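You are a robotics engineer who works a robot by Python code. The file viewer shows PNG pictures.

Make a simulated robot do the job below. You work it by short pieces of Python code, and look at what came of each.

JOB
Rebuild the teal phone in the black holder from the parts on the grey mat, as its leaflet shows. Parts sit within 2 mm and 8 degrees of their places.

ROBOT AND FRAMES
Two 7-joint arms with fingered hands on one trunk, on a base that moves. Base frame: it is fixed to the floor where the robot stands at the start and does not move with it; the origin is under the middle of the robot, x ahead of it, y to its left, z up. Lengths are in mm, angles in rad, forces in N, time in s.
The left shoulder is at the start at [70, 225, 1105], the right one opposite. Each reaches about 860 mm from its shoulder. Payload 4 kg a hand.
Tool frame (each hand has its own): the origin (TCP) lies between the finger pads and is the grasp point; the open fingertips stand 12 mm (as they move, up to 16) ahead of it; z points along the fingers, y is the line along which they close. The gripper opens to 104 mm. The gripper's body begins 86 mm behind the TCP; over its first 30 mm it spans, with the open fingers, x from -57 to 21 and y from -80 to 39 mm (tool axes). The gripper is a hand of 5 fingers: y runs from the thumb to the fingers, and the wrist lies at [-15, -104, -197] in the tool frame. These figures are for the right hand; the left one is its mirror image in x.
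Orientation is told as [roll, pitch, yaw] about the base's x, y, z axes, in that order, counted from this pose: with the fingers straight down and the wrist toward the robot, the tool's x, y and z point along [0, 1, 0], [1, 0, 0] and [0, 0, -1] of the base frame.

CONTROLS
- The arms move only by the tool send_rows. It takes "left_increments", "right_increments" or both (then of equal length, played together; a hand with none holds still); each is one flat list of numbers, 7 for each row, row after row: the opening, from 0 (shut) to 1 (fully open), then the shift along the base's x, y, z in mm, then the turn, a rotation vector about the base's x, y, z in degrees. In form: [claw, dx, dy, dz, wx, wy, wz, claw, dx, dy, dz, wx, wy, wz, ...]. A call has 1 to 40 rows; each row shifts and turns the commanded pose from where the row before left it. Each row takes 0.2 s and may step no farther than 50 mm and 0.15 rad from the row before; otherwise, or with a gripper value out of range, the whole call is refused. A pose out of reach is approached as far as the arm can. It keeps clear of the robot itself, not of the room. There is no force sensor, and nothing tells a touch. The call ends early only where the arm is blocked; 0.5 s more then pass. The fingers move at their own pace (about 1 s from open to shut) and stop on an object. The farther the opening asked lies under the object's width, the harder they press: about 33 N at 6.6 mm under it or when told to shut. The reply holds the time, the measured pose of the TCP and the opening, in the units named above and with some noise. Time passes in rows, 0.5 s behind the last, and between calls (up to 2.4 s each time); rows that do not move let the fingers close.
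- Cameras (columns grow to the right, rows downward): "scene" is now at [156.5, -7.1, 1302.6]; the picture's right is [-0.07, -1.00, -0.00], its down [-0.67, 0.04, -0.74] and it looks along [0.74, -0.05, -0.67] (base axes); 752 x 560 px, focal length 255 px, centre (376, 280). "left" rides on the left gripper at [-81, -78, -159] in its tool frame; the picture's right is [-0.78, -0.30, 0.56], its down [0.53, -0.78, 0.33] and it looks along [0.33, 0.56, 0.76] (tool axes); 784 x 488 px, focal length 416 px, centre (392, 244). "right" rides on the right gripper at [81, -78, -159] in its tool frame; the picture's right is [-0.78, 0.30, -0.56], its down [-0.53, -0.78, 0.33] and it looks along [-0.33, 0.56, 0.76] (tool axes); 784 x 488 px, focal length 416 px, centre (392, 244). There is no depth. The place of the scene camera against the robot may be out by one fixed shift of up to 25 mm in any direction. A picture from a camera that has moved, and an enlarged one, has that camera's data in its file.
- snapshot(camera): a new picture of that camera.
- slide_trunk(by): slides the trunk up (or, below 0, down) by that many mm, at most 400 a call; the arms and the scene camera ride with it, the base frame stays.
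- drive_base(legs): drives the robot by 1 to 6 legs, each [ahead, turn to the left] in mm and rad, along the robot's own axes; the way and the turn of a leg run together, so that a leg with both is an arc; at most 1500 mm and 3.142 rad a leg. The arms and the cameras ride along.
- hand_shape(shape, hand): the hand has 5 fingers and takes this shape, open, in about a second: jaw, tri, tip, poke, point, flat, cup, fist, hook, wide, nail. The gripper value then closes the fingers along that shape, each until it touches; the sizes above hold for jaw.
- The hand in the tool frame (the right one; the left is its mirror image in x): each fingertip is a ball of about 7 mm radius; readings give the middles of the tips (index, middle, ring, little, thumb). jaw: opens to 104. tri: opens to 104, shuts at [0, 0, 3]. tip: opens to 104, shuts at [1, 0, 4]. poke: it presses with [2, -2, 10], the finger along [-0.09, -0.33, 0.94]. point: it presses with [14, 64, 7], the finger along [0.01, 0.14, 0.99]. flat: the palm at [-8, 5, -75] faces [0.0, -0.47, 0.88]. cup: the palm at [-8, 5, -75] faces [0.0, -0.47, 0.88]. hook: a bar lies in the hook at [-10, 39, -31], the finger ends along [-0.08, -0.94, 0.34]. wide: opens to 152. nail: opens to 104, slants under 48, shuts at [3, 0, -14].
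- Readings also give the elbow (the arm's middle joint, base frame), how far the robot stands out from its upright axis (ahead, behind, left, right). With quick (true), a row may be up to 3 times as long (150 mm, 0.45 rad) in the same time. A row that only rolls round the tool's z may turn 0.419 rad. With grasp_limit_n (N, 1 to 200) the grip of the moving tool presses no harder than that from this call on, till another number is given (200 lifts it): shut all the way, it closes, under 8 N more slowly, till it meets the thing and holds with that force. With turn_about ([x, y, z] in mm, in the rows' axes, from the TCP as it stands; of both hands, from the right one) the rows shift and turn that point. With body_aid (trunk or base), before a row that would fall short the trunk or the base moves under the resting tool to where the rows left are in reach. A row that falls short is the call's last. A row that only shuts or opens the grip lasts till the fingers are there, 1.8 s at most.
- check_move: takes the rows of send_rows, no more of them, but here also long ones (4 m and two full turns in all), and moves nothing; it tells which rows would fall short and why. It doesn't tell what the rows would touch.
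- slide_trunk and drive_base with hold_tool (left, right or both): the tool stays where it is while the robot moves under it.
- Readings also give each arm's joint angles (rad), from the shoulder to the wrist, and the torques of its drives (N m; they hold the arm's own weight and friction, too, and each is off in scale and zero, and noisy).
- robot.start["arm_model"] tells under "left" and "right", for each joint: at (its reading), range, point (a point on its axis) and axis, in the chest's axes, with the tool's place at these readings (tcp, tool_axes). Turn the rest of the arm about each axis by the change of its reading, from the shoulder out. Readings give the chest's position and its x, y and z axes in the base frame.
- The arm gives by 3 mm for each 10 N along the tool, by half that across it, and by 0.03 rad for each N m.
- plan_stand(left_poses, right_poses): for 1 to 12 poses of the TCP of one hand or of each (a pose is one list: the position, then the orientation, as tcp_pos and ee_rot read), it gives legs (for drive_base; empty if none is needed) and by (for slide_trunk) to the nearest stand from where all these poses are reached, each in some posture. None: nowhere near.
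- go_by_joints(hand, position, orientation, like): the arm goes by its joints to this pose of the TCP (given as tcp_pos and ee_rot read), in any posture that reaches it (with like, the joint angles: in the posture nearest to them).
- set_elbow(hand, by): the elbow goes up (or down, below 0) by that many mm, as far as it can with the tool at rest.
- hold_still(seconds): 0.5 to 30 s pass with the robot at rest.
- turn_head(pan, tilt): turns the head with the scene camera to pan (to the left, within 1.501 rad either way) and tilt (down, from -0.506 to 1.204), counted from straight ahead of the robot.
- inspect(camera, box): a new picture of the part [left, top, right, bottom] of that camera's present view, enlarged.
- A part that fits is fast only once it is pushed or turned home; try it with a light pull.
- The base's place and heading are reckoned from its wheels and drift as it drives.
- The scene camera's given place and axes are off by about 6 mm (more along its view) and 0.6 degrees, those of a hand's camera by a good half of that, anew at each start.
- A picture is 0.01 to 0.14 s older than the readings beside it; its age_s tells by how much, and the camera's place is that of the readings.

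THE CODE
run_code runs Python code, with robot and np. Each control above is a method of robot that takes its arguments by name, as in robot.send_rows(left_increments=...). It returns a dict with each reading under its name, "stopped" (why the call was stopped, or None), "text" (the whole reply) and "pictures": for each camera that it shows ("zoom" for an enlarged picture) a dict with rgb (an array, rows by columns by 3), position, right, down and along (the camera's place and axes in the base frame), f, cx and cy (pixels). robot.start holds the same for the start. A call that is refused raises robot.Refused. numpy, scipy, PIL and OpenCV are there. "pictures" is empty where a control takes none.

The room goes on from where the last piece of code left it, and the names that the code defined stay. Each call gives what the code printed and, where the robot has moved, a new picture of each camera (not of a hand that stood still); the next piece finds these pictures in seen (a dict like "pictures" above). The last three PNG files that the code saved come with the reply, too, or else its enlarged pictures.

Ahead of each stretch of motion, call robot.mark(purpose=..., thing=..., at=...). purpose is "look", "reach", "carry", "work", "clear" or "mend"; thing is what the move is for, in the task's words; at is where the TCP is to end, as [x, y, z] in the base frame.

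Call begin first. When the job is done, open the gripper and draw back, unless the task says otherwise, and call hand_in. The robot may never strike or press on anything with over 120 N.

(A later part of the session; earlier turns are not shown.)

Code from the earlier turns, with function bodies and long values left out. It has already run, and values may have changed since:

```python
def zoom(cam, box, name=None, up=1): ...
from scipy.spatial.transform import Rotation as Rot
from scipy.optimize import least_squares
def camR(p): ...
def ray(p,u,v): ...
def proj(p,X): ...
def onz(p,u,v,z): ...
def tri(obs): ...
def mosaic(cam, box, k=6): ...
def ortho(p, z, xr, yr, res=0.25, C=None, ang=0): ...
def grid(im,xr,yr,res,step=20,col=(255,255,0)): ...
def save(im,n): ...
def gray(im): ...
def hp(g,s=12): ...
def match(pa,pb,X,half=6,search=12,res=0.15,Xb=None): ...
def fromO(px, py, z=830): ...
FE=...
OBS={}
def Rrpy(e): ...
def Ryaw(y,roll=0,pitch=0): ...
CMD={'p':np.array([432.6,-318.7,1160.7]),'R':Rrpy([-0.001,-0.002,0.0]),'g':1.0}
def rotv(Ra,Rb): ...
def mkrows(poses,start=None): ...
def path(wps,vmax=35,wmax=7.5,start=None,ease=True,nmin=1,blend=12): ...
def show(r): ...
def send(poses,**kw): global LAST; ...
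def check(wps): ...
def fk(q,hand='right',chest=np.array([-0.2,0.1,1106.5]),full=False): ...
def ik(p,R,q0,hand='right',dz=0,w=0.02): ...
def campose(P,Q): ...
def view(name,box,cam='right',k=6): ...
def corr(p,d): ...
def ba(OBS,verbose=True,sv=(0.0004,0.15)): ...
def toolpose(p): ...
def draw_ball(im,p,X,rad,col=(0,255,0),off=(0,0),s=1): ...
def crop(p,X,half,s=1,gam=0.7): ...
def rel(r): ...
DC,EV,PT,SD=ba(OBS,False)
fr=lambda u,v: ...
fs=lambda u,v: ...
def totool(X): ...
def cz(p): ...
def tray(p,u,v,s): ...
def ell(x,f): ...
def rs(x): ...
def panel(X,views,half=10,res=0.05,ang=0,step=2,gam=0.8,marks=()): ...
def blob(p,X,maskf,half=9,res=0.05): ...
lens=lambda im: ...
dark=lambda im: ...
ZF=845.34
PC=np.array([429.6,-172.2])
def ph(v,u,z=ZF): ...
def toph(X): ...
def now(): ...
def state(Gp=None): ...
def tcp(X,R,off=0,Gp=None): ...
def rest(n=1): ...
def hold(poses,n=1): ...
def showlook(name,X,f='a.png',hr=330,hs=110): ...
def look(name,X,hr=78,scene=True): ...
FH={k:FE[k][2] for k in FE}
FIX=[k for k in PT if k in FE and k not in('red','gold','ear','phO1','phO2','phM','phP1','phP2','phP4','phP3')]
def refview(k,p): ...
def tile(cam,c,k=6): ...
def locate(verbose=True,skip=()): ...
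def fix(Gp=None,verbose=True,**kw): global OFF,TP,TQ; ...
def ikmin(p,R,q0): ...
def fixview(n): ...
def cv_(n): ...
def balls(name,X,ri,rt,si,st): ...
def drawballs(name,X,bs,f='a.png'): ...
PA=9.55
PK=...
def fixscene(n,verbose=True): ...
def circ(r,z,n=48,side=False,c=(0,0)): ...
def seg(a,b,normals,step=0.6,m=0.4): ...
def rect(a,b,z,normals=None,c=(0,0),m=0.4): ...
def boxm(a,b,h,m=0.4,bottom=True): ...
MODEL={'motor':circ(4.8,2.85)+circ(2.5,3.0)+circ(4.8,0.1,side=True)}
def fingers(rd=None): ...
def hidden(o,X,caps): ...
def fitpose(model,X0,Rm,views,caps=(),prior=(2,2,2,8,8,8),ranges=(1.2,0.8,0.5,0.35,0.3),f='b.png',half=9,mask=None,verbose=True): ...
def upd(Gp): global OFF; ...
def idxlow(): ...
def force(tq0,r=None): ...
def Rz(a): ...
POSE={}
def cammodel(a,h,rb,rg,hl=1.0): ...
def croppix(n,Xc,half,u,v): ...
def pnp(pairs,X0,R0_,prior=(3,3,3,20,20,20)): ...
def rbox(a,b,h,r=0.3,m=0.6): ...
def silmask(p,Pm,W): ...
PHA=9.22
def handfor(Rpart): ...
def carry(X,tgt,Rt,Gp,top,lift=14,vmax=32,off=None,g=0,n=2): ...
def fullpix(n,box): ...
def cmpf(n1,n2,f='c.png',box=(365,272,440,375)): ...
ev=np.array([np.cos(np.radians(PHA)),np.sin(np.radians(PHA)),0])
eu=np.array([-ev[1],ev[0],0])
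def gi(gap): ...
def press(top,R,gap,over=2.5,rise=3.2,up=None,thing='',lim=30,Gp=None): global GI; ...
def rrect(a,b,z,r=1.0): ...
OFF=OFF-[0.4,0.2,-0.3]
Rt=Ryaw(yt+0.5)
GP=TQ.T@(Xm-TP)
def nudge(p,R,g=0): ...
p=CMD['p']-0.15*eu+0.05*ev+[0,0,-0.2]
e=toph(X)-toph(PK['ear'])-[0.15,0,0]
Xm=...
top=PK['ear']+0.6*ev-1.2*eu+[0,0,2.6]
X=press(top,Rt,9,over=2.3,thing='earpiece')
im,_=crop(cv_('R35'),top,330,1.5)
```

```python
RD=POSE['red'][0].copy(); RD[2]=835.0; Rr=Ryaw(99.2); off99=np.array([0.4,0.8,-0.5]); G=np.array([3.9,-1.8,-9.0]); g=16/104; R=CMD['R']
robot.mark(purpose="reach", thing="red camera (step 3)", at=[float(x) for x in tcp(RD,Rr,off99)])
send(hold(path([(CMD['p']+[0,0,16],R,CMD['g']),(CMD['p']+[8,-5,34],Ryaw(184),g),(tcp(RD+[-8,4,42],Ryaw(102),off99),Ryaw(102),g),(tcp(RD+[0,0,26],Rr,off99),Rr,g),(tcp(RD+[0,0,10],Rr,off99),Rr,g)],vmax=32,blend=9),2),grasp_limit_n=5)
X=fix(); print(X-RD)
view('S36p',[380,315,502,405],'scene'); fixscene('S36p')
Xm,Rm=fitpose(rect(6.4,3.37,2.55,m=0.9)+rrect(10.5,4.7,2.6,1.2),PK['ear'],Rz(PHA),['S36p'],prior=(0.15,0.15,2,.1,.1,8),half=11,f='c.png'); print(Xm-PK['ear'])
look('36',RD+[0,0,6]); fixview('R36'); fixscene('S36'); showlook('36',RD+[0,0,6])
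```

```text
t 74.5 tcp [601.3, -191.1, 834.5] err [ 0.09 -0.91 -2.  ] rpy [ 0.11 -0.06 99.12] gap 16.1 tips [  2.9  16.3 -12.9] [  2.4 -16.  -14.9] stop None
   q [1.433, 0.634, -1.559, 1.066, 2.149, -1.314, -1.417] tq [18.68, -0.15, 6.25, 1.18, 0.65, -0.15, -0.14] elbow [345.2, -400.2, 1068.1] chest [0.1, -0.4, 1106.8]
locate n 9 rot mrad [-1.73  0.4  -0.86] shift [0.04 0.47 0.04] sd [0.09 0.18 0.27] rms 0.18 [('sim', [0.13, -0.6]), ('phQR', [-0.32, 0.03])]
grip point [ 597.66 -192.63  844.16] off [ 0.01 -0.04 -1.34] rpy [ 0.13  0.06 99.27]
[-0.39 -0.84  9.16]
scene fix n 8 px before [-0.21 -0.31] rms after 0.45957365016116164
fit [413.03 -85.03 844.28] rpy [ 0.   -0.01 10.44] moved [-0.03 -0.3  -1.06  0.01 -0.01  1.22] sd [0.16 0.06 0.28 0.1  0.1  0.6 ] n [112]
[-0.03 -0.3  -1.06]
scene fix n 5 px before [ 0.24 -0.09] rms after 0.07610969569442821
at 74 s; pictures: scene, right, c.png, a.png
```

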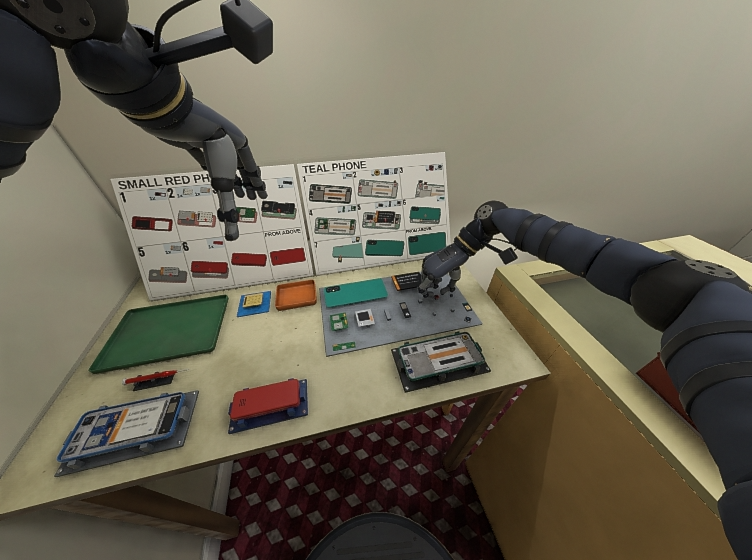

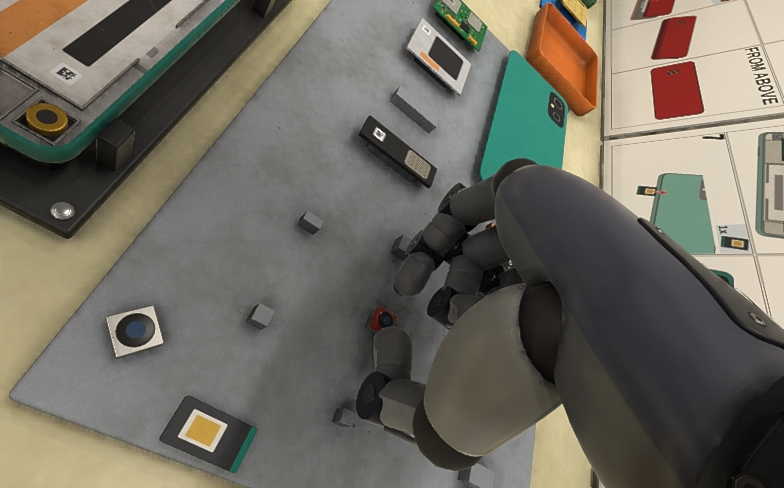

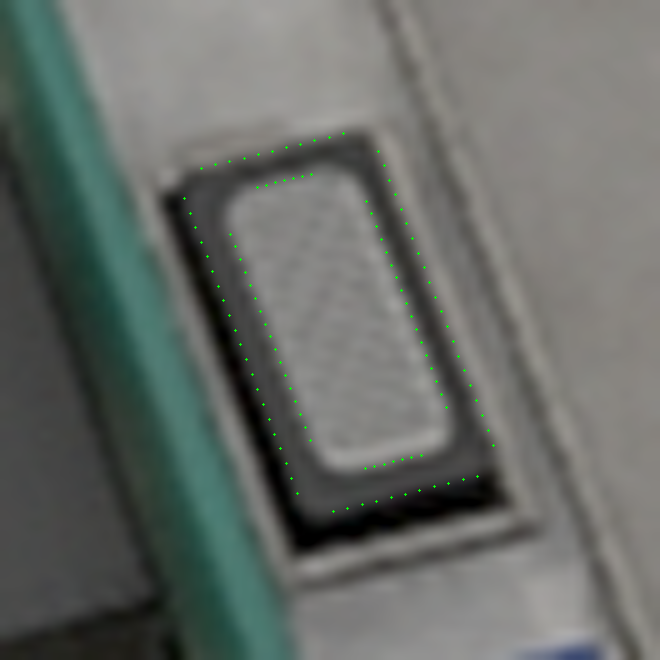

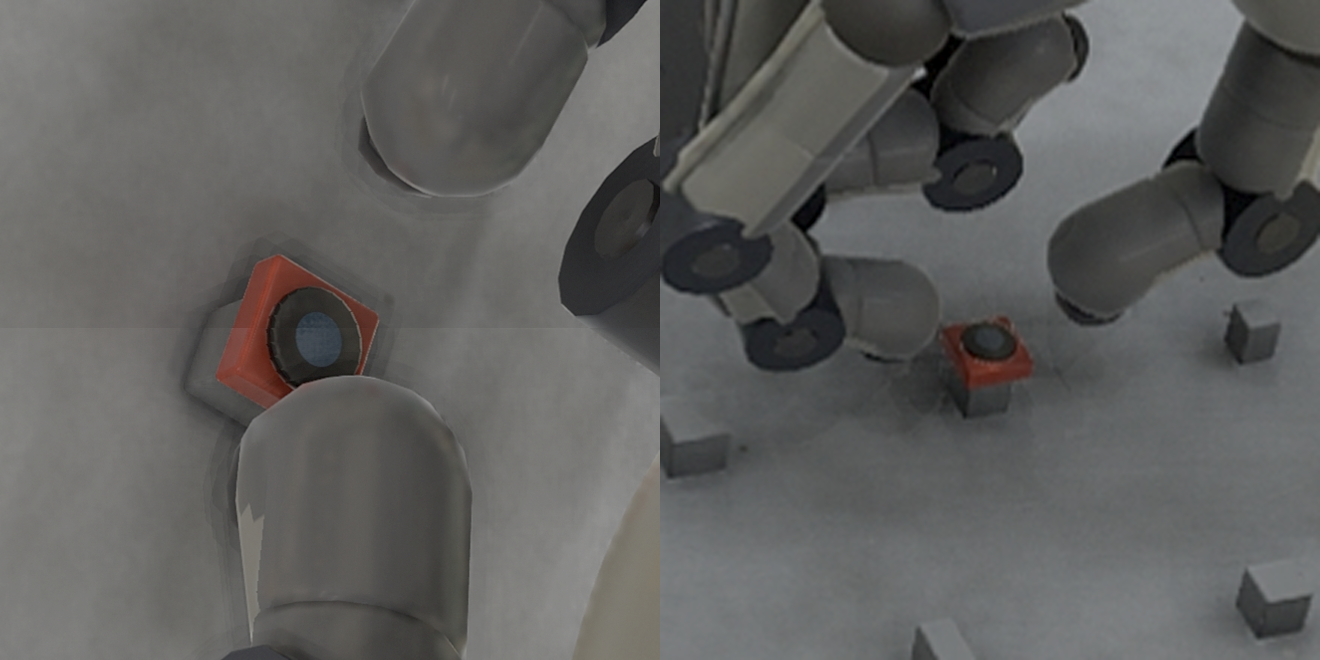

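```python
PHF=['phQR','phA','phB','phC','phD']
PT0={k:v.copy() for k,v in PT.items()}; PK0={k:v.copy() for k,v in PK.items()}
FIXall=list(FIX); FIX=[k for k in FIX if k not in PHF]
view('S37',[330,280,520,400],'scene'); fixscene('S37')
for k in PHF+['phP1','phP2']:
    q=cv_('S0'); m=match(q,cv_('S37'),onz(q,*OBS[k]['S0'],PT0[k][2]),FE[k][2],3,0.1,Xb=PT0[k])
    Y=onz(cv_('S37'),*m[1],PT0[k][2]); print(k,toph(Y)-toph(PT0[k]),round(m[2],3))
X=fix(); print(X-RD)
xr=(-52,48);yr=(-76,108)
save(np.vstack([grid(ortho(cv_(n),ZF,xr,yr,0.16,C=PC,ang=np.radians(PA)),xr,yr,0.16,10) for n in('S0','S37')]),'a.png')
```

```text
scene fix n 13 px before [ 0.32 -0.38] rms after 0.15080546720224372
phQR [0.24 0.33 0.  ] 0.97
phA [-0.22  0.37  0.  ] 0.998
phB [0.19 0.39 0.  ] 0.997
phC [-0.22  0.04  0.  ] 0.998
phD [0.23 0.06 0.  ] 0.998
phP1 [-0.86  0.4   0.  ] 0.969
phP2 [-0.33  0.61  0.  ] 0.984
locate n 7 rot mrad [-1.03  0.39 -1.64] shift [-0.06  0.87 -0.33] sd [0.05 0.06 0.18] rms 0.03 []
grip point [ 597.56 -192.24  843.79] off [-0.08  0.35 -1.71] rpy [ 0.12  0.02 99.23]
[-0.48 -0.45  8.79]
at 74 s; pictures: a.png
```

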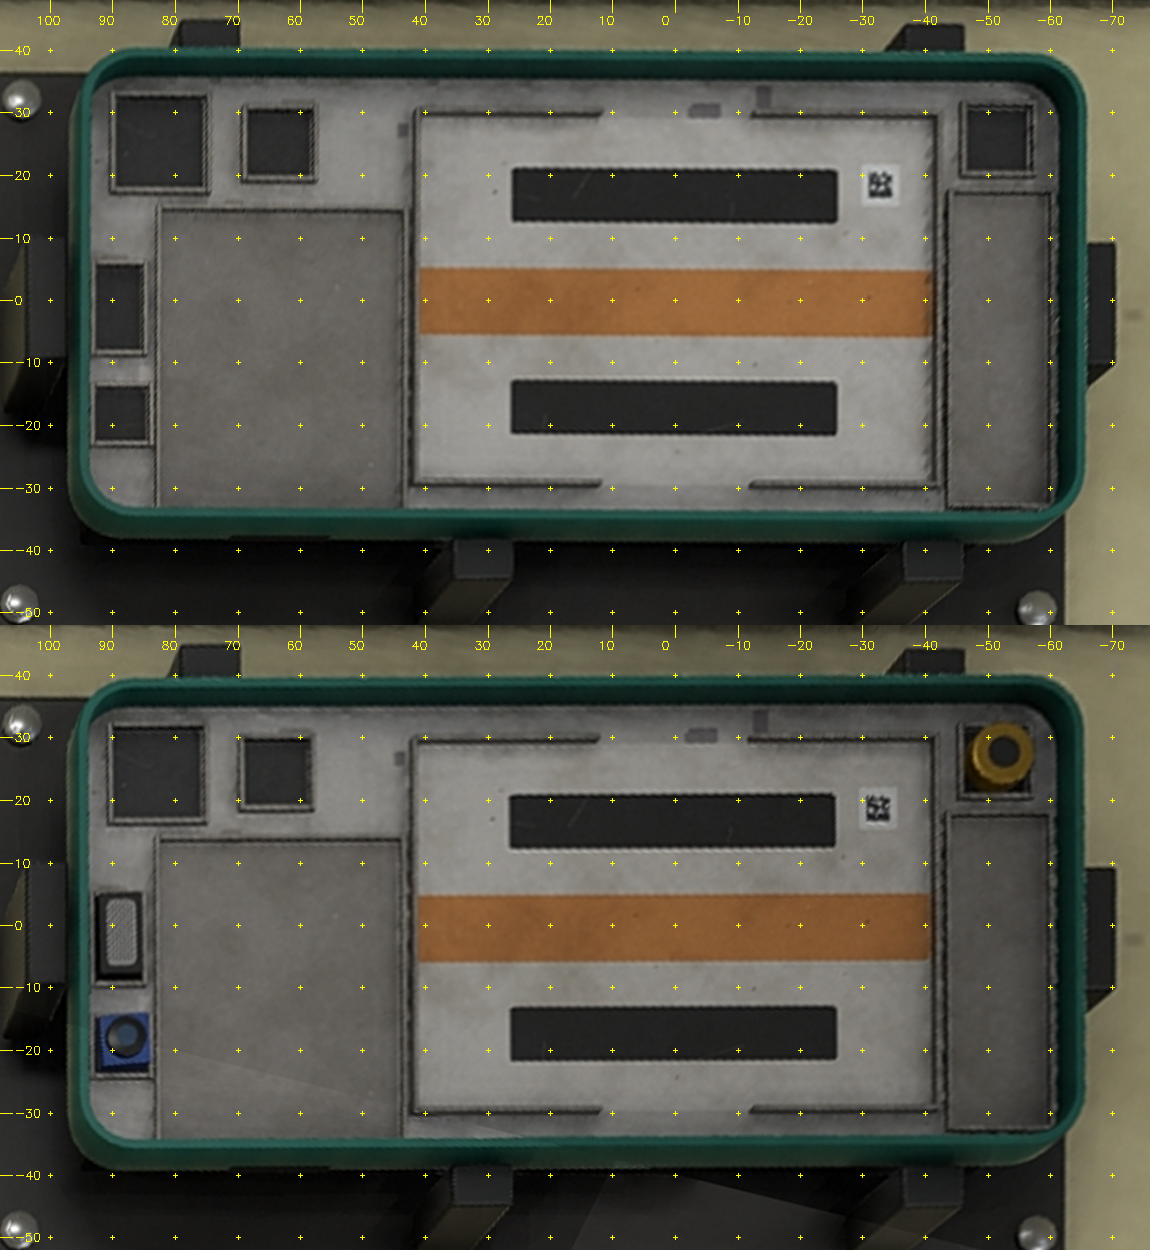

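```python
PH={'d':np.zeros(2),'a':0.0}
def phT(X):
    X=np.array(X,float); R=Rz(PH['a']); c=np.r_[PC,0]; return c+R@(X-c)+np.r_[PH['d'],0]
def setphone():
    global PHA,ev,eu
    for k in PHF: PT[k]=phT(PT0[k])
    for k in PK0: PK[k]=phT(PK0[k])
    PHA=9.22+PH['a']; ev=Rz(PHA)[:,0]; eu=Rz(PHA)[:,1]
def trackphone(n,feats=None):
    p=cv_(n); A=[];B=[]
    for k in feats or PHF:
        nn=refview(k,p); q=cv_(nn); c=proj(p,PT[k])[0]
        if not(20<c[0]<p['rgb'].shape[1]-20 and 20<c[1]<p['rgb'].shape[0]-20): continue
        m=match(q,p,onz(q,*OBS[k][nn],PT0[k][2]),FH[k],3,0.1,Xb=PT[k])
        if m and m[2]>0.9: A.append(PT0[k]);B.append(onz(p,*m[1],PT0[k][2]))
    if len(A)<2: print('phone: too few marks'); return
    def res(x):
        PH.update(d=x[:2],a=x[2]); return np.concatenate([(phT(a)-b)[:2] for a,b in zip(A,B)])
    s=least_squares(res,np.r_[PH['d'],PH['a']]); res(s.x); setphone(); print('phone shift',s.x[:2],'turn',round(s.x[2],2),'n',len(A),'rms',np.sqrt((s.fun**2).mean()).round(3))
def rel(X,k): d=np.array(X)-PK[k]; return np.array([d@ev,d@eu,d[2]])
# match() references must use the marks' old places
_locate=locate
trackphone('S37')
STATIC=list(FIX); FIX=STATIC+PHF
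ims=[]
for k,m,h in(('ear',rect(6.4,3.37,2.55,m=0.9)+rrect(10.5,4.7,2.6,1.2),11),('blue',rect(3.82,3.82,3.0,m=0.6)+circ(3.1,3.33,32)+circ(1.62,4,24),9),('motor',circ(4.8,2.85)+circ(2.5,3.0),9)):
    Xm,Rm=fitpose(m,PK[k],Rz(PHA),['S37'],prior=(0.1,0.1,2,.1,.1,8 if k!='motor' else 0.01),half=h,f=None); print(k,rel(Xm,k))
X=fix()
send(hold(path([(tcp(RD+[0,0,5],Rr,OFF+[0,0,0.3]),Rr,g),(tcp(RD,Rr,OFF+[0,0,0.3]),Rr,g)],vmax=5,blend=1),1))
X=fix(); print(X-RD)
look('38',RD+[0,0,3]); fixview('R38'); fixscene('S38'); showlook('38',RD+[0,0,3])
```

```text
phone shift [-0.05  0.2 ] turn 0.48 n 5 rms 0.024
fit [412.28 -84.66 845.28] rpy [ 0.   -0.01 10.43] moved [ 0.    0.01 -0.06  0.   -0.01  0.73] sd [0.1  0.04 0.18 0.1  0.1  0.58] n [112]
ear [ 0.    0.01 -0.06]
fit [395.7  -88.01 844.86] rpy [ 0.   -0.02 12.82] moved [-0.01 -0.   -0.48  0.   -0.02  3.12] sd [0.1  0.05 0.21 0.1  0.1  1.5 ] n [103]
blue [-0.01  0.   -0.48]
fit [ 463.48 -218.11  845.36] rpy [-0.   0.   9.7] moved [ 0.02  0.04  0.02 -0.    0.   -0.  ] sd [0.1  0.07 0.15 0.1  0.1  0.01] n [96]
motor [0.03 0.04 0.02]
locate n 9 rot mrad [-0.84  0.41 -1.55] shift [-0.05  0.82 -0.35] sd [0.05 0.05 0.13] rms 0.04 []
grip point [ 597.57 -192.28  843.77] off [-0.08  0.31 -1.73] rpy [ 0.12  0.01 99.23]
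t 75.4 tcp [600.9, -191.2, 826.0] err [-0.78 -1.5  -1.43] rpy [ 0.11 -0.06 99.12] gap 16.1 tips [  2.9  16.3 -12.9] [  2.4 -16.  -14.9] stop None
   q [1.415, 0.627, -1.555, 1.052, 2.143, -1.307, -1.431] tq [18.88, -0.03, 6.21, 0.99, 0.56, -0.04, -0.17] elbow [348.0, -404.0, 1064.2] chest [0.2, -0.4, 1106.8]
locate n 9 rot mrad [0.18 1.51 1.48] shift [-1.46  1.35 -0.28] sd [0.05 0.05 0.13] rms 0.04 []
grip point [ 598.34 -192.42  834.55] off [ 0.22 -0.32 -1.88] rpy [ 0.13 -0.02 99.25]
[ 0.29 -0.63 -0.45]
scene fix n 6 px before [0.25 0.08] rms after 0.09189979238773972
at 75 s; pictures: scene, right, a.png
```

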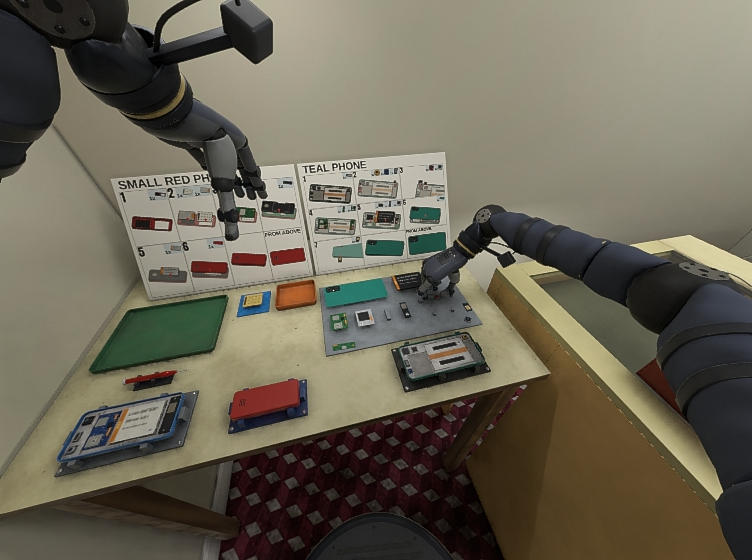

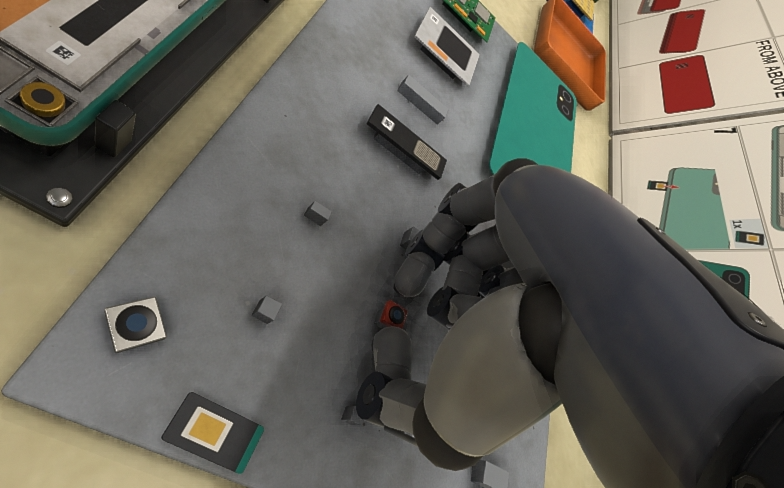

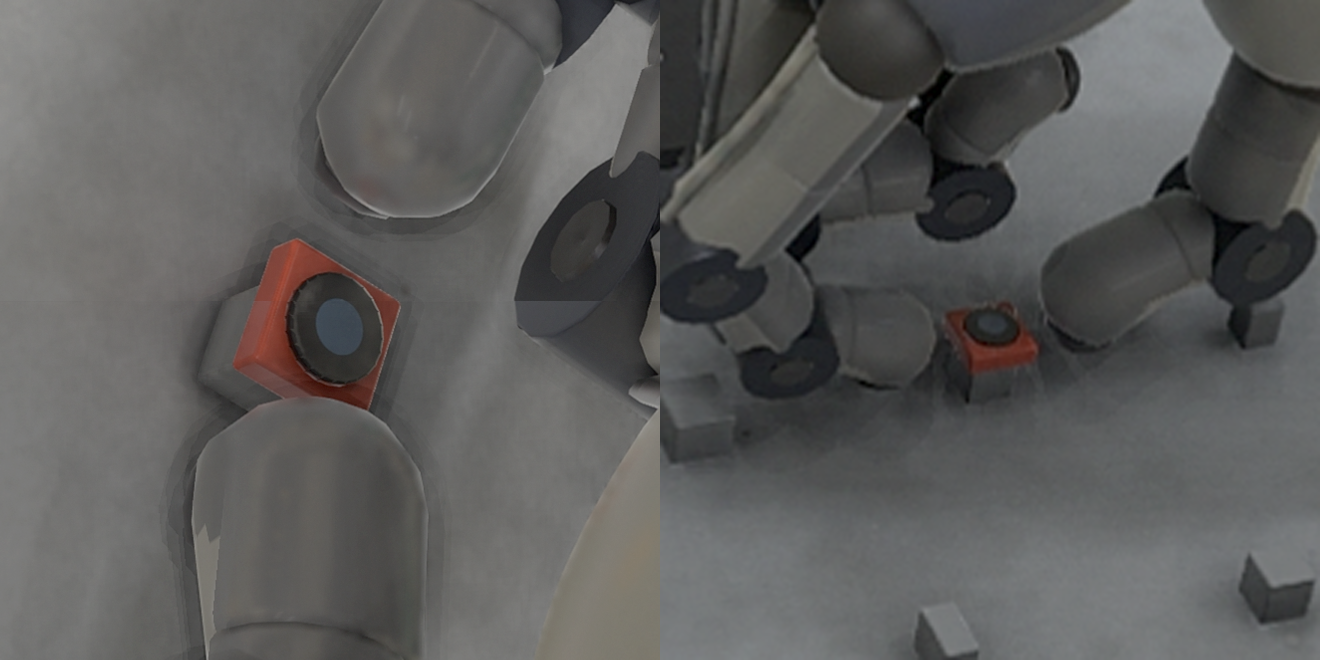

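```python
p=CMD['p']
robot.mark(purpose="carry", thing="red camera to its pocket", at=[float(x) for x in tcp(PK['red']+[0,0,1.5],Rr)])
send([(p,Rr,0.0)]*2,grasp_limit_n=5)
X=fix()
look('39',RD+[0,0,3]); fixview('R39'); fixscene('S39'); showlook('39',RD+[0,0,3])
Xm,Rm=fitpose(MODEL['red'],RD+[0,-0.8,0],Rz(9.2),['R39','S39'],fingers(),prior=(2,2,1,8,8,8),half=10,f='b.png'); print(Xm-RD,TQ.T@(Xm-TP))
```

```text
t 76.9 tcp [600.8, -191.2, 826.3] err [-0.88 -1.5  -1.13] rpy [ 0.11 -0.06 99.12] gap 5.6 tips [  3.3   8.4 -13.8] [  3.  -13.1 -15.3] stop None
   q [1.415, 0.627, -1.555, 1.052, 2.143, -1.309, -1.431] tq [18.95, 0.31, 5.55, 1.41, 0.49, -0.12, -0.12] elbow [343.6, -400.9, 1066.7] chest [0.1, -0.4, 1106.8]
locate n 9 rot mrad [0.21 1.51 1.51] shift [-1.47  1.38 -0.44] sd [0.04 0.05 0.13] rms 0.04 []
grip point [ 598.31 -192.39  834.78] off [ 0.19 -0.29 -1.65] rpy [ 0.13 -0.02 99.25]
scene fix n 6 px before [0.31 0.04] rms after 0.08246481690710561
fit [ 597.73 -192.96  835.31] rpy [6.77 1.85 8.43] moved [-0.31 -0.37  0.31  6.4   2.87 -0.88] sd [0.07 0.13 0.1  1.96 0.89 1.34] n [70, 93]
[-0.31 -1.17  0.31] [ 4.56 -2.27 -9.53]
at 77 s; pictures: scene, right, a.png, b.png
```

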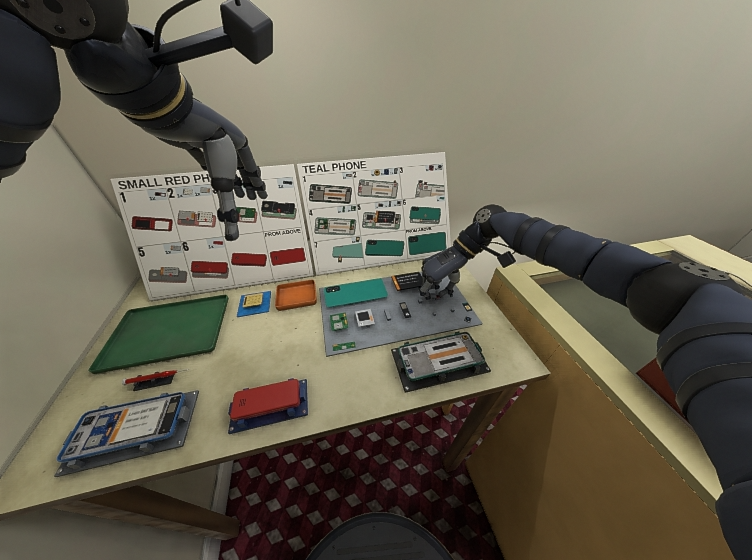

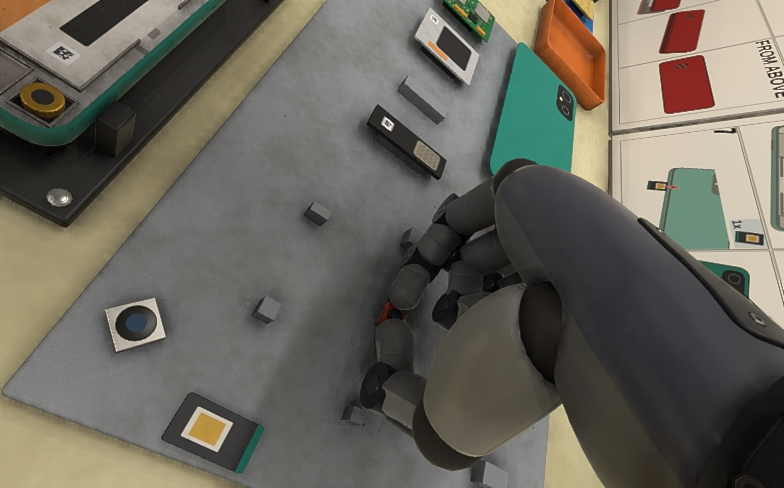

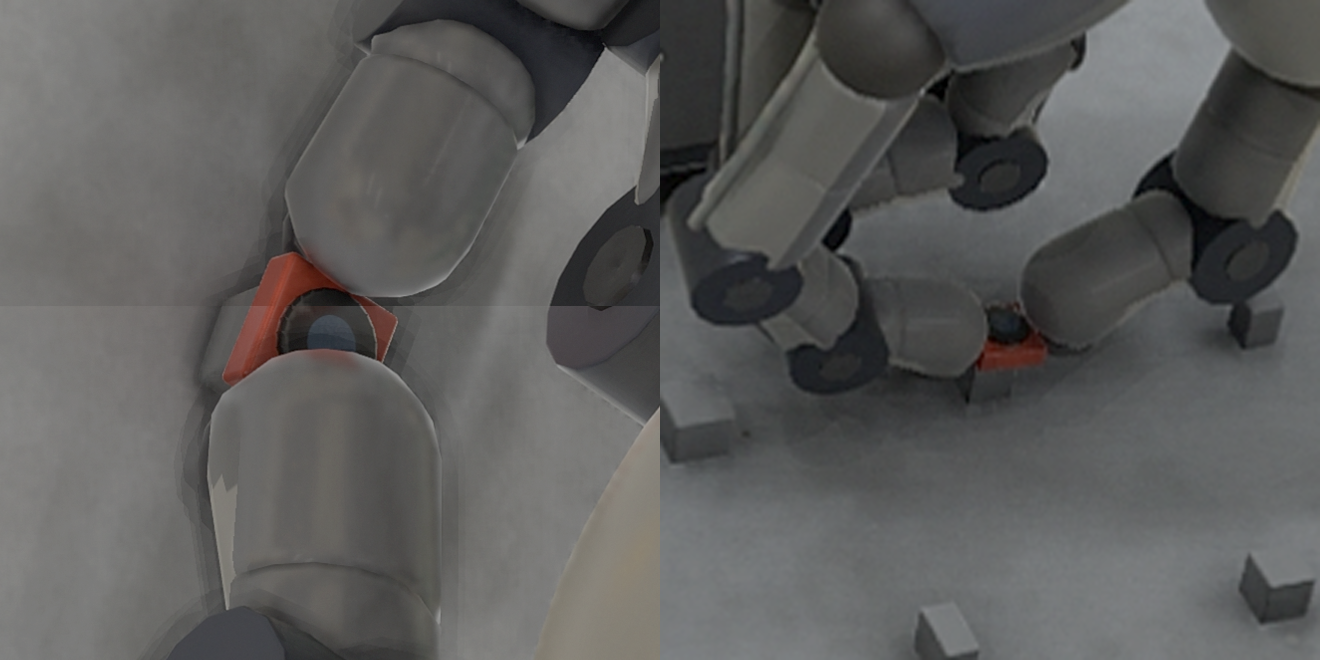

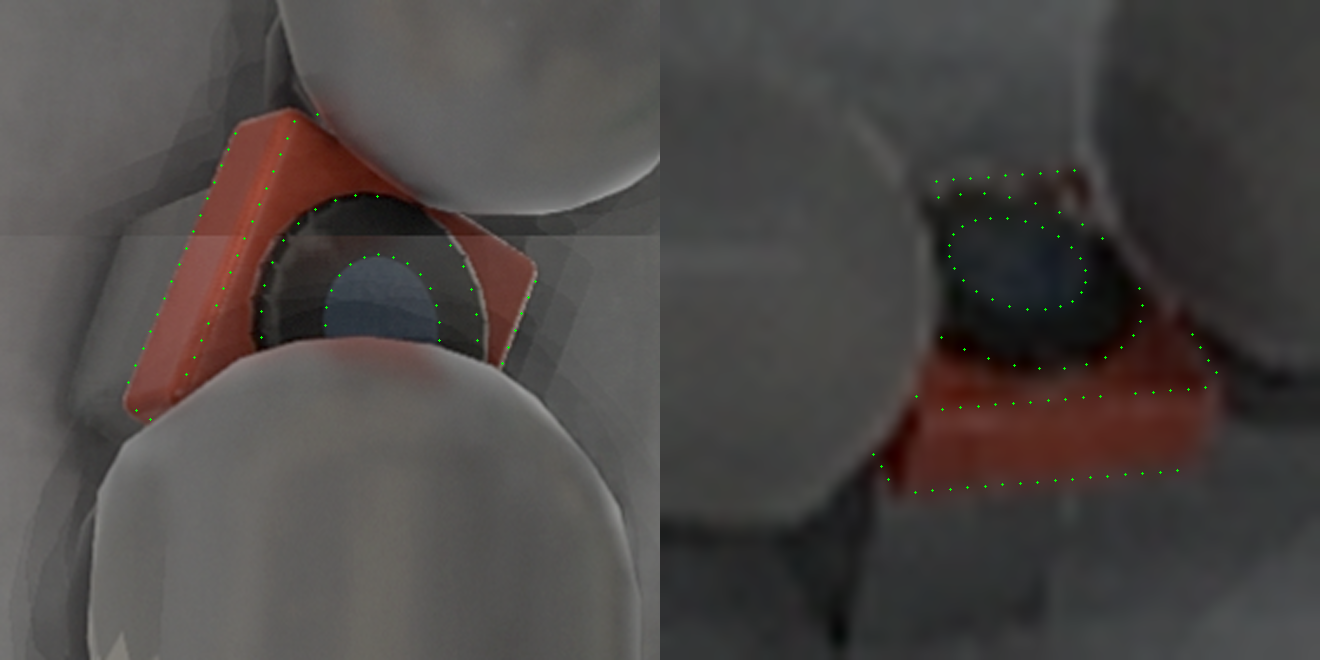

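```python
GP=TQ.T@(Xm-TP); RP=TQ.T@Rm; X=upd(GP); Rt=Ryaw(100.2)
def carry(X,tgt,Rt,Gp,top,lift=14,vmax=32,off=None,g=0,n=2,vert=12):
    R=CMD['R']; off=OFF if off is None else off
    ps=path([(tcp(X+[0,0,lift],R,OFF,Gp),R,g)],vmax=8,ease=False); st=dict(p=ps[-1][0],R=R,g=g)
    d=np.r_[(tgt-X)[:2],0]; d/=np.linalg.norm(d); w=rotv(R,Rt)
    Ra=Rot.from_rotvec(w*0.04).as_matrix()@R
    ps+=path([(tcp(np.r_[X[:2],top]+6*d,Ra,OFF,Gp),Ra,g),(tcp(np.r_[tgt[:2],max(top,tgt[2]+vert+9)],Rt,off,Gp),Rt,g),(tcp(tgt,Rt,off,Gp),Rt,g)],vmax=vmax,start=st,blend=9)
    return send(hold(ps,n))
carry(X,PK['red']+[0,0,9],Rt,GP,872,off=np.array([0.2,0.3,-1.0]))
X=fix(GP); print(rel(X,'red'))
look('40',X+[0,0,3]); fixview('R40'); fixscene('S40'); showlook('40',X+[0,0,2])
Xm,Rm=fitpose(MODEL['red'],X,TQ@RP,['R40','S40'],fingers(),prior=(2,2,1,8,8,8),half=10,f='b.png'); print(rel(Xm,'red'),TQ.T@(Xm-TP))
save(np.vstack([panel(PK[k]+[0,0,1.15],['S37','R40'],10,0.05,PHA,marks=[m]) for k,m in(('red',(5.7,5.7)),('silver',(7.7,7.7)))]),'c.png')
```

```text
t 79.8 tcp [445.1, -103.2, 845.7] err [-1.5  -0.75 -0.11] rpy [  0.23  -0.11 100.21] gap 5.4 tips [  3.3   8.4 -13.8] [  2.6 -12.7 -14.9] stop None
   q [1.482, 0.836, -1.655, 1.859, 1.967, -0.988, -0.897] tq [14.7, -0.31, 6.84, 1.68, 0.36, 0.31, -0.13] elbow [305.1, -458.2, 1086.9] chest [-0.0, -0.5, 1106.4]
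locate n 3 rot mrad [0.08 0.31 2.04] shift [ 0.37  0.58 -0.17] sd [0.11 0.1  0.3 ] rms 0.02 []
grip point [ 442.35 -104.74  855.29] off [-0.16  0.74 -0.05] rpy [  0.15  -0.16 100.22]
[-0.28  0.5   9.95]
scene fix n 8 px before [-0.03  0.03] rms after 0.12562400729009152
fit [ 443.15 -104.66  854.81] rpy [ 8.51 -5.86 15.69] moved [ 0.8   0.09 -0.48  3.24 -7.19  6.34] sd [0.08 0.17 0.13 2.41 1.03 1.24] n [69, 85]
[0.52 0.45 9.47] [ 3.76 -2.32 -9.06]
at 80 s; pictures: scene, right, a.png, b.png, c.png
```

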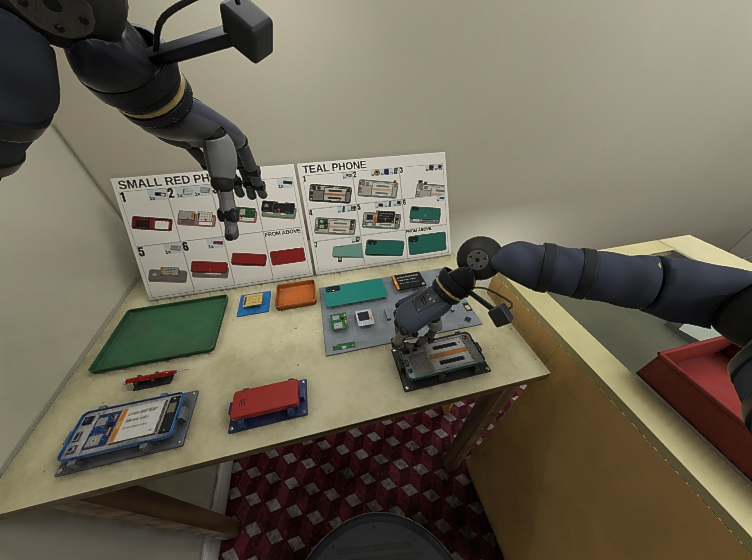

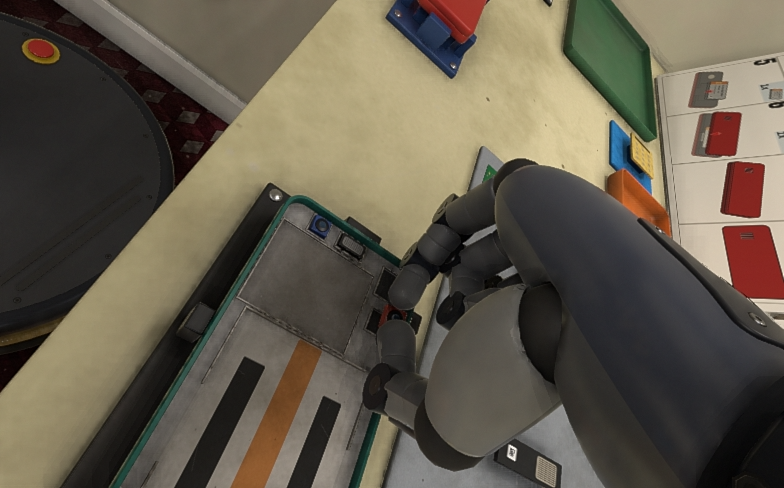

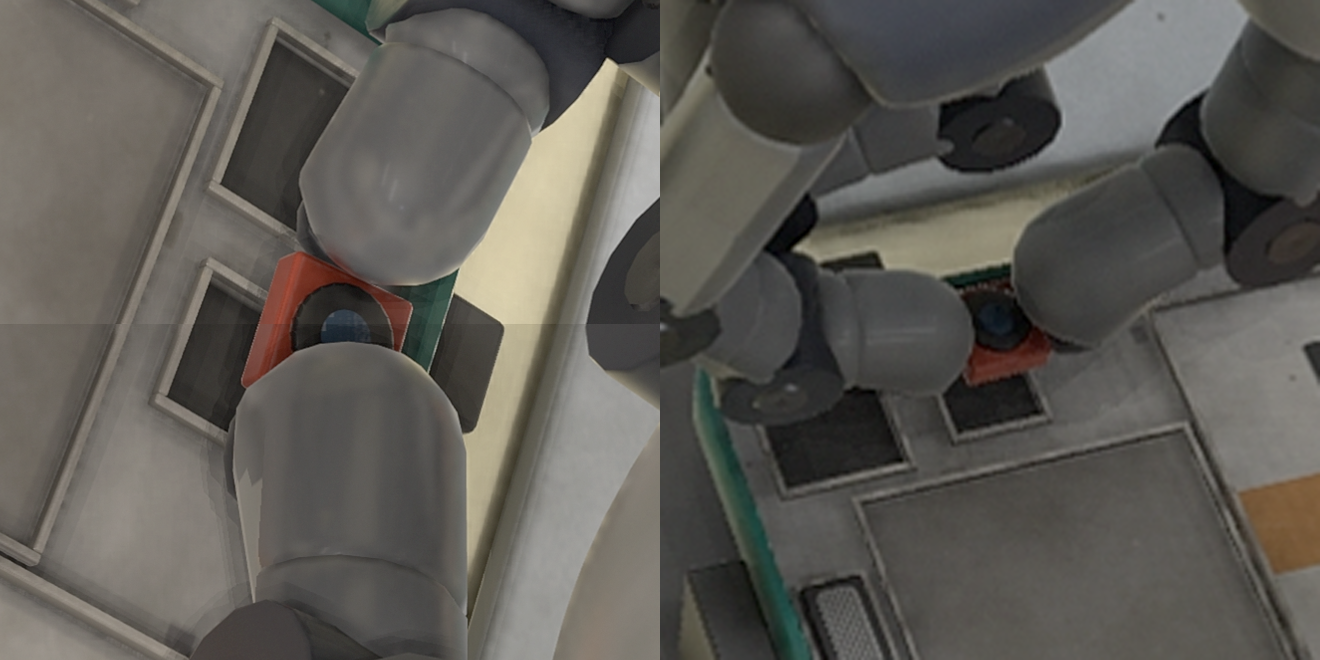

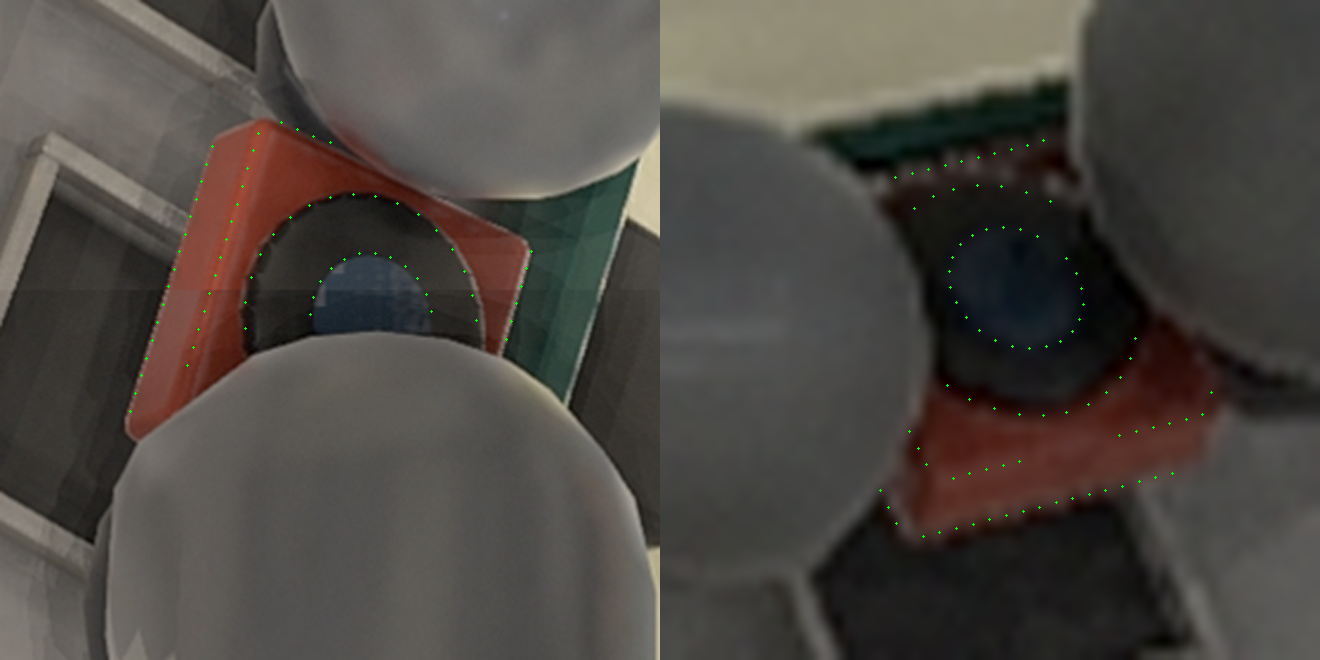

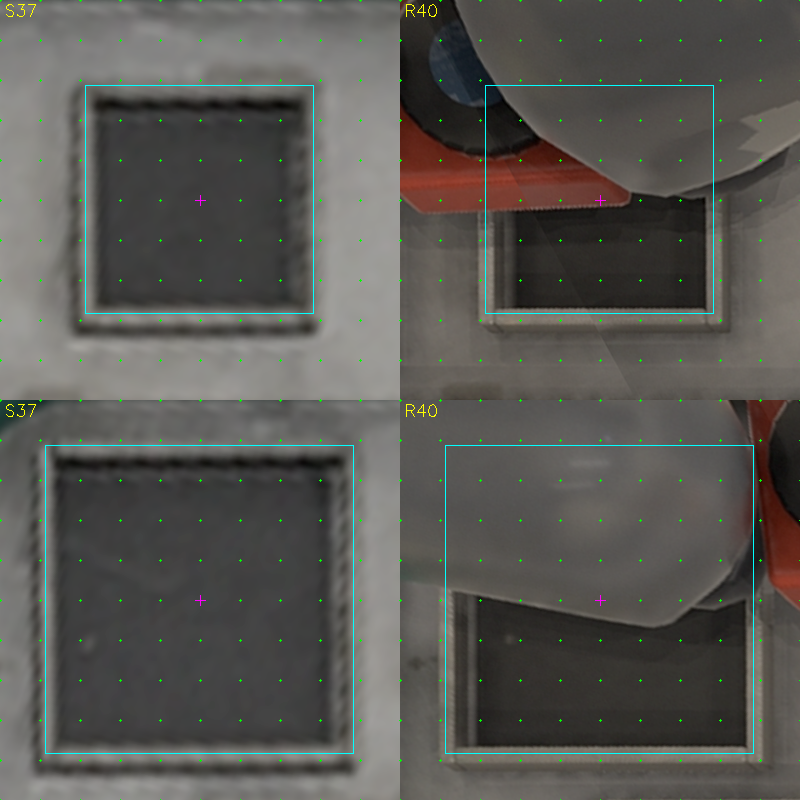

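```python
PK0['red']=PK0['red']-0.12*ev; PK0['silver']=PK0['silver']-0.1*ev; setphone()
GP=TQ.T@(Xm+Rm@[0,0,1.7]-TP); RP=TQ.T@Rm; X=upd(GP); Rt=Ryaw(95.2)
tgt=PK['red']+0.3*eu+[0,0,1.7+2.3]
send(hold(path([(tcp(tgt+[0,0,3.5],Rt,OFF,GP),Rt,0),(tcp(tgt,Rt,OFF,GP),Rt,0)],vmax=4,blend=1),2),grasp_limit_n=2.5)
X=fix(GP); print(rel(X,'red'))
look('41',X); fixview('R41'); fixscene('S41'); showlook('41',X)
Xm,Rm=fitpose(MODEL['red'],X-TQ@RP@[0,0,1.7],TQ@RP,['R41','S41'],fingers(),prior=(2,2,1,8,8,8),half=10,f='b.png'); print(rel(Xm+Rm@[0,0,1.7],'red'),TQ.T@(Xm-TP))
```

```text
t 81.0 tcp [445.8, -103.8, 838.2] err [-0.57 -1.08 -0.47] rpy [ 0.29 -0.11 95.23] gap 5.1 tips [  4.1   8.4 -13.5] [  2.6 -12.7 -14.9] stop None
   q [1.484, 0.859, -1.688, 1.888, 1.918, -0.92, -0.806] tq [14.61, -0.07, 6.53, 1.51, 0.3, 0.15, -0.16] elbow [300.8, -460.5, 1085.5] chest [0.4, 0.7, 1107.0]
locate n 5 rot mrad [-1.13  2.83 -2.35] shift [0.42 1.22 0.29] sd [0.12 0.14 0.35] rms 0.08 []
grip point [ 442.39 -105.94  849.09] off [-0.32 -0.3  -0.31] rpy [ 0.37  0.09 95.17]
[-0.33 -0.69  3.75]
scene fix n 7 px before [ 0.87 -0.15] rms after 0.32255428462050767
fit [ 442.45 -105.45  846.88] rpy [ 9.61 -6.05 12.49] moved [-0.06  0.22 -0.54  1.38 -0.16  1.96] sd [0.09 0.19 0.14 2.29 0.98 1.39] n [69, 90]
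[-0.35 -0.51  3.2 ] [ 3.8  -2.1  -8.52]
at 81 s; pictures: scene, right, a.png, b.png
```

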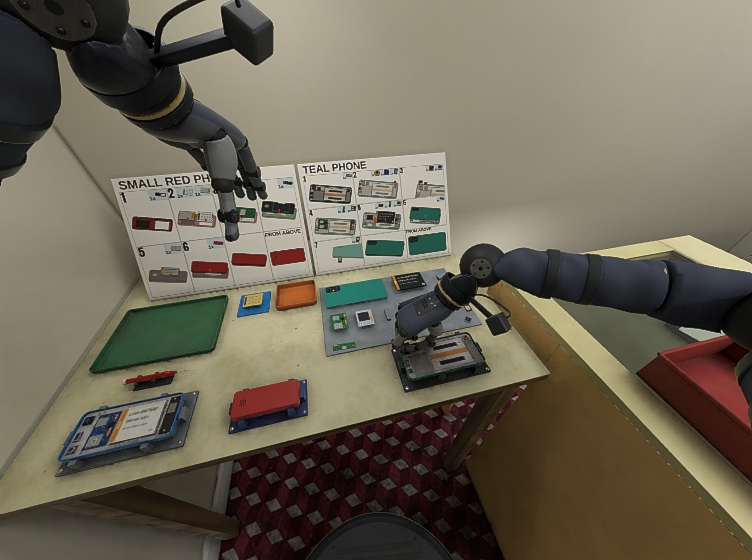

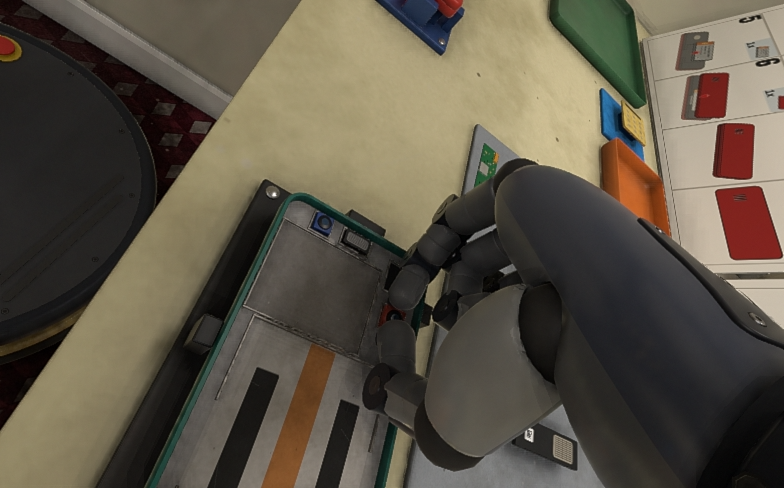

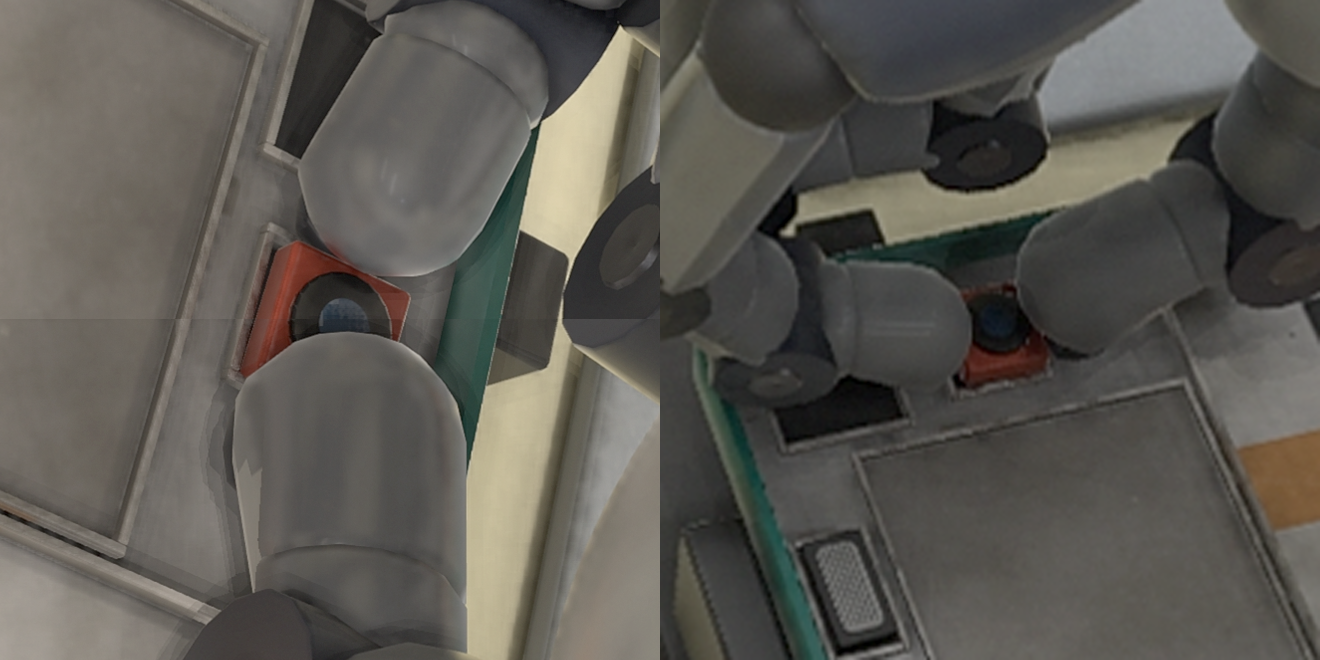

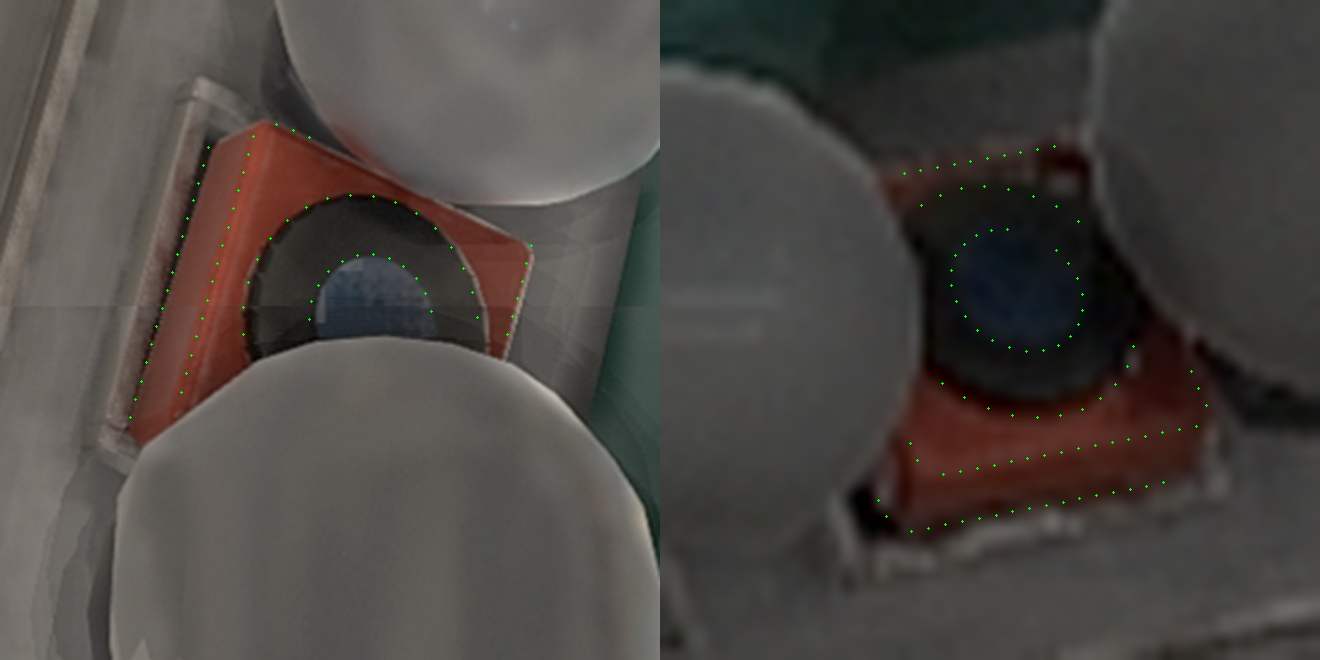

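```python
p=CMD['p']; send([(p,Rt,13/104)]*2)
def relook(name,X,scene=True):
    """pictures round X with the cameras fixed and the phone's pose brought up to date"""
    global FIX
    FIX=STATIC
    if scene:
        view('S'+name,[345,290,510,400],'scene'); fixscene('S'+name); trackphone('S'+name)
    FIX=STATIC+PHF
    Y=fix(GP); look(name,X,scene=False); fixview('R'+name); return Y
X=relook('42',PK['red']+[0,0,3]); showlook('42',PK['red']+[0,0,3])
Xm,Rm=fitpose(MODEL['red'],PK['red']+[0,0,1.2],Rz(PHA),['R42','S42'],fingers(),prior=(2,2,1,8,8,8),half=10,f='b.png'); print(rel(Xm,'red'))
```

```text
t 82.3 tcp [445.8, -103.9, 838.5] err [-0.57 -1.18 -0.17] rpy [ 0.17 -0.11 95.23] gap 14.4 tips [  3.   14.6 -13.5] [  2.2 -14.1 -15.3] stop None
   q [1.484, 0.859, -1.686, 1.89, 1.918, -0.92, -0.806] tq [14.43, -0.01, 6.39, 1.61, 0.26, 0.31, -0.12] elbow [296.8, -463.1, 1087.0] chest [0.3, 0.5, 1107.0]
scene fix n 6 px before [ 0.1  -0.07] rms after 0.17308762424102328
phone shift [-0.04  0.27] turn 0.47 n 4 rms 0.023
locate n 3 rot mrad [-0.04 -0.01 -0.51] shift [0.51 0.78 0.31] sd [0.12 0.15 0.41] rms 0.01 []
grip point [ 442.4  -106.56  849.34] off [-0.31 -0.91 -0.05] rpy [ 0.17 -0.03 95.3 ]
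fit [ 442.53 -105.38  846.61] rpy [ 0.71 -0.83 11.74] moved [-0.08 -0.25  0.07  0.85 -0.68  2.05] sd [0.06 0.06 0.07 0.93 0.76 0.67] n [108, 152]
[-0.12 -0.23  1.27]
at 82 s; pictures: scene, right, a.png, b.png
```

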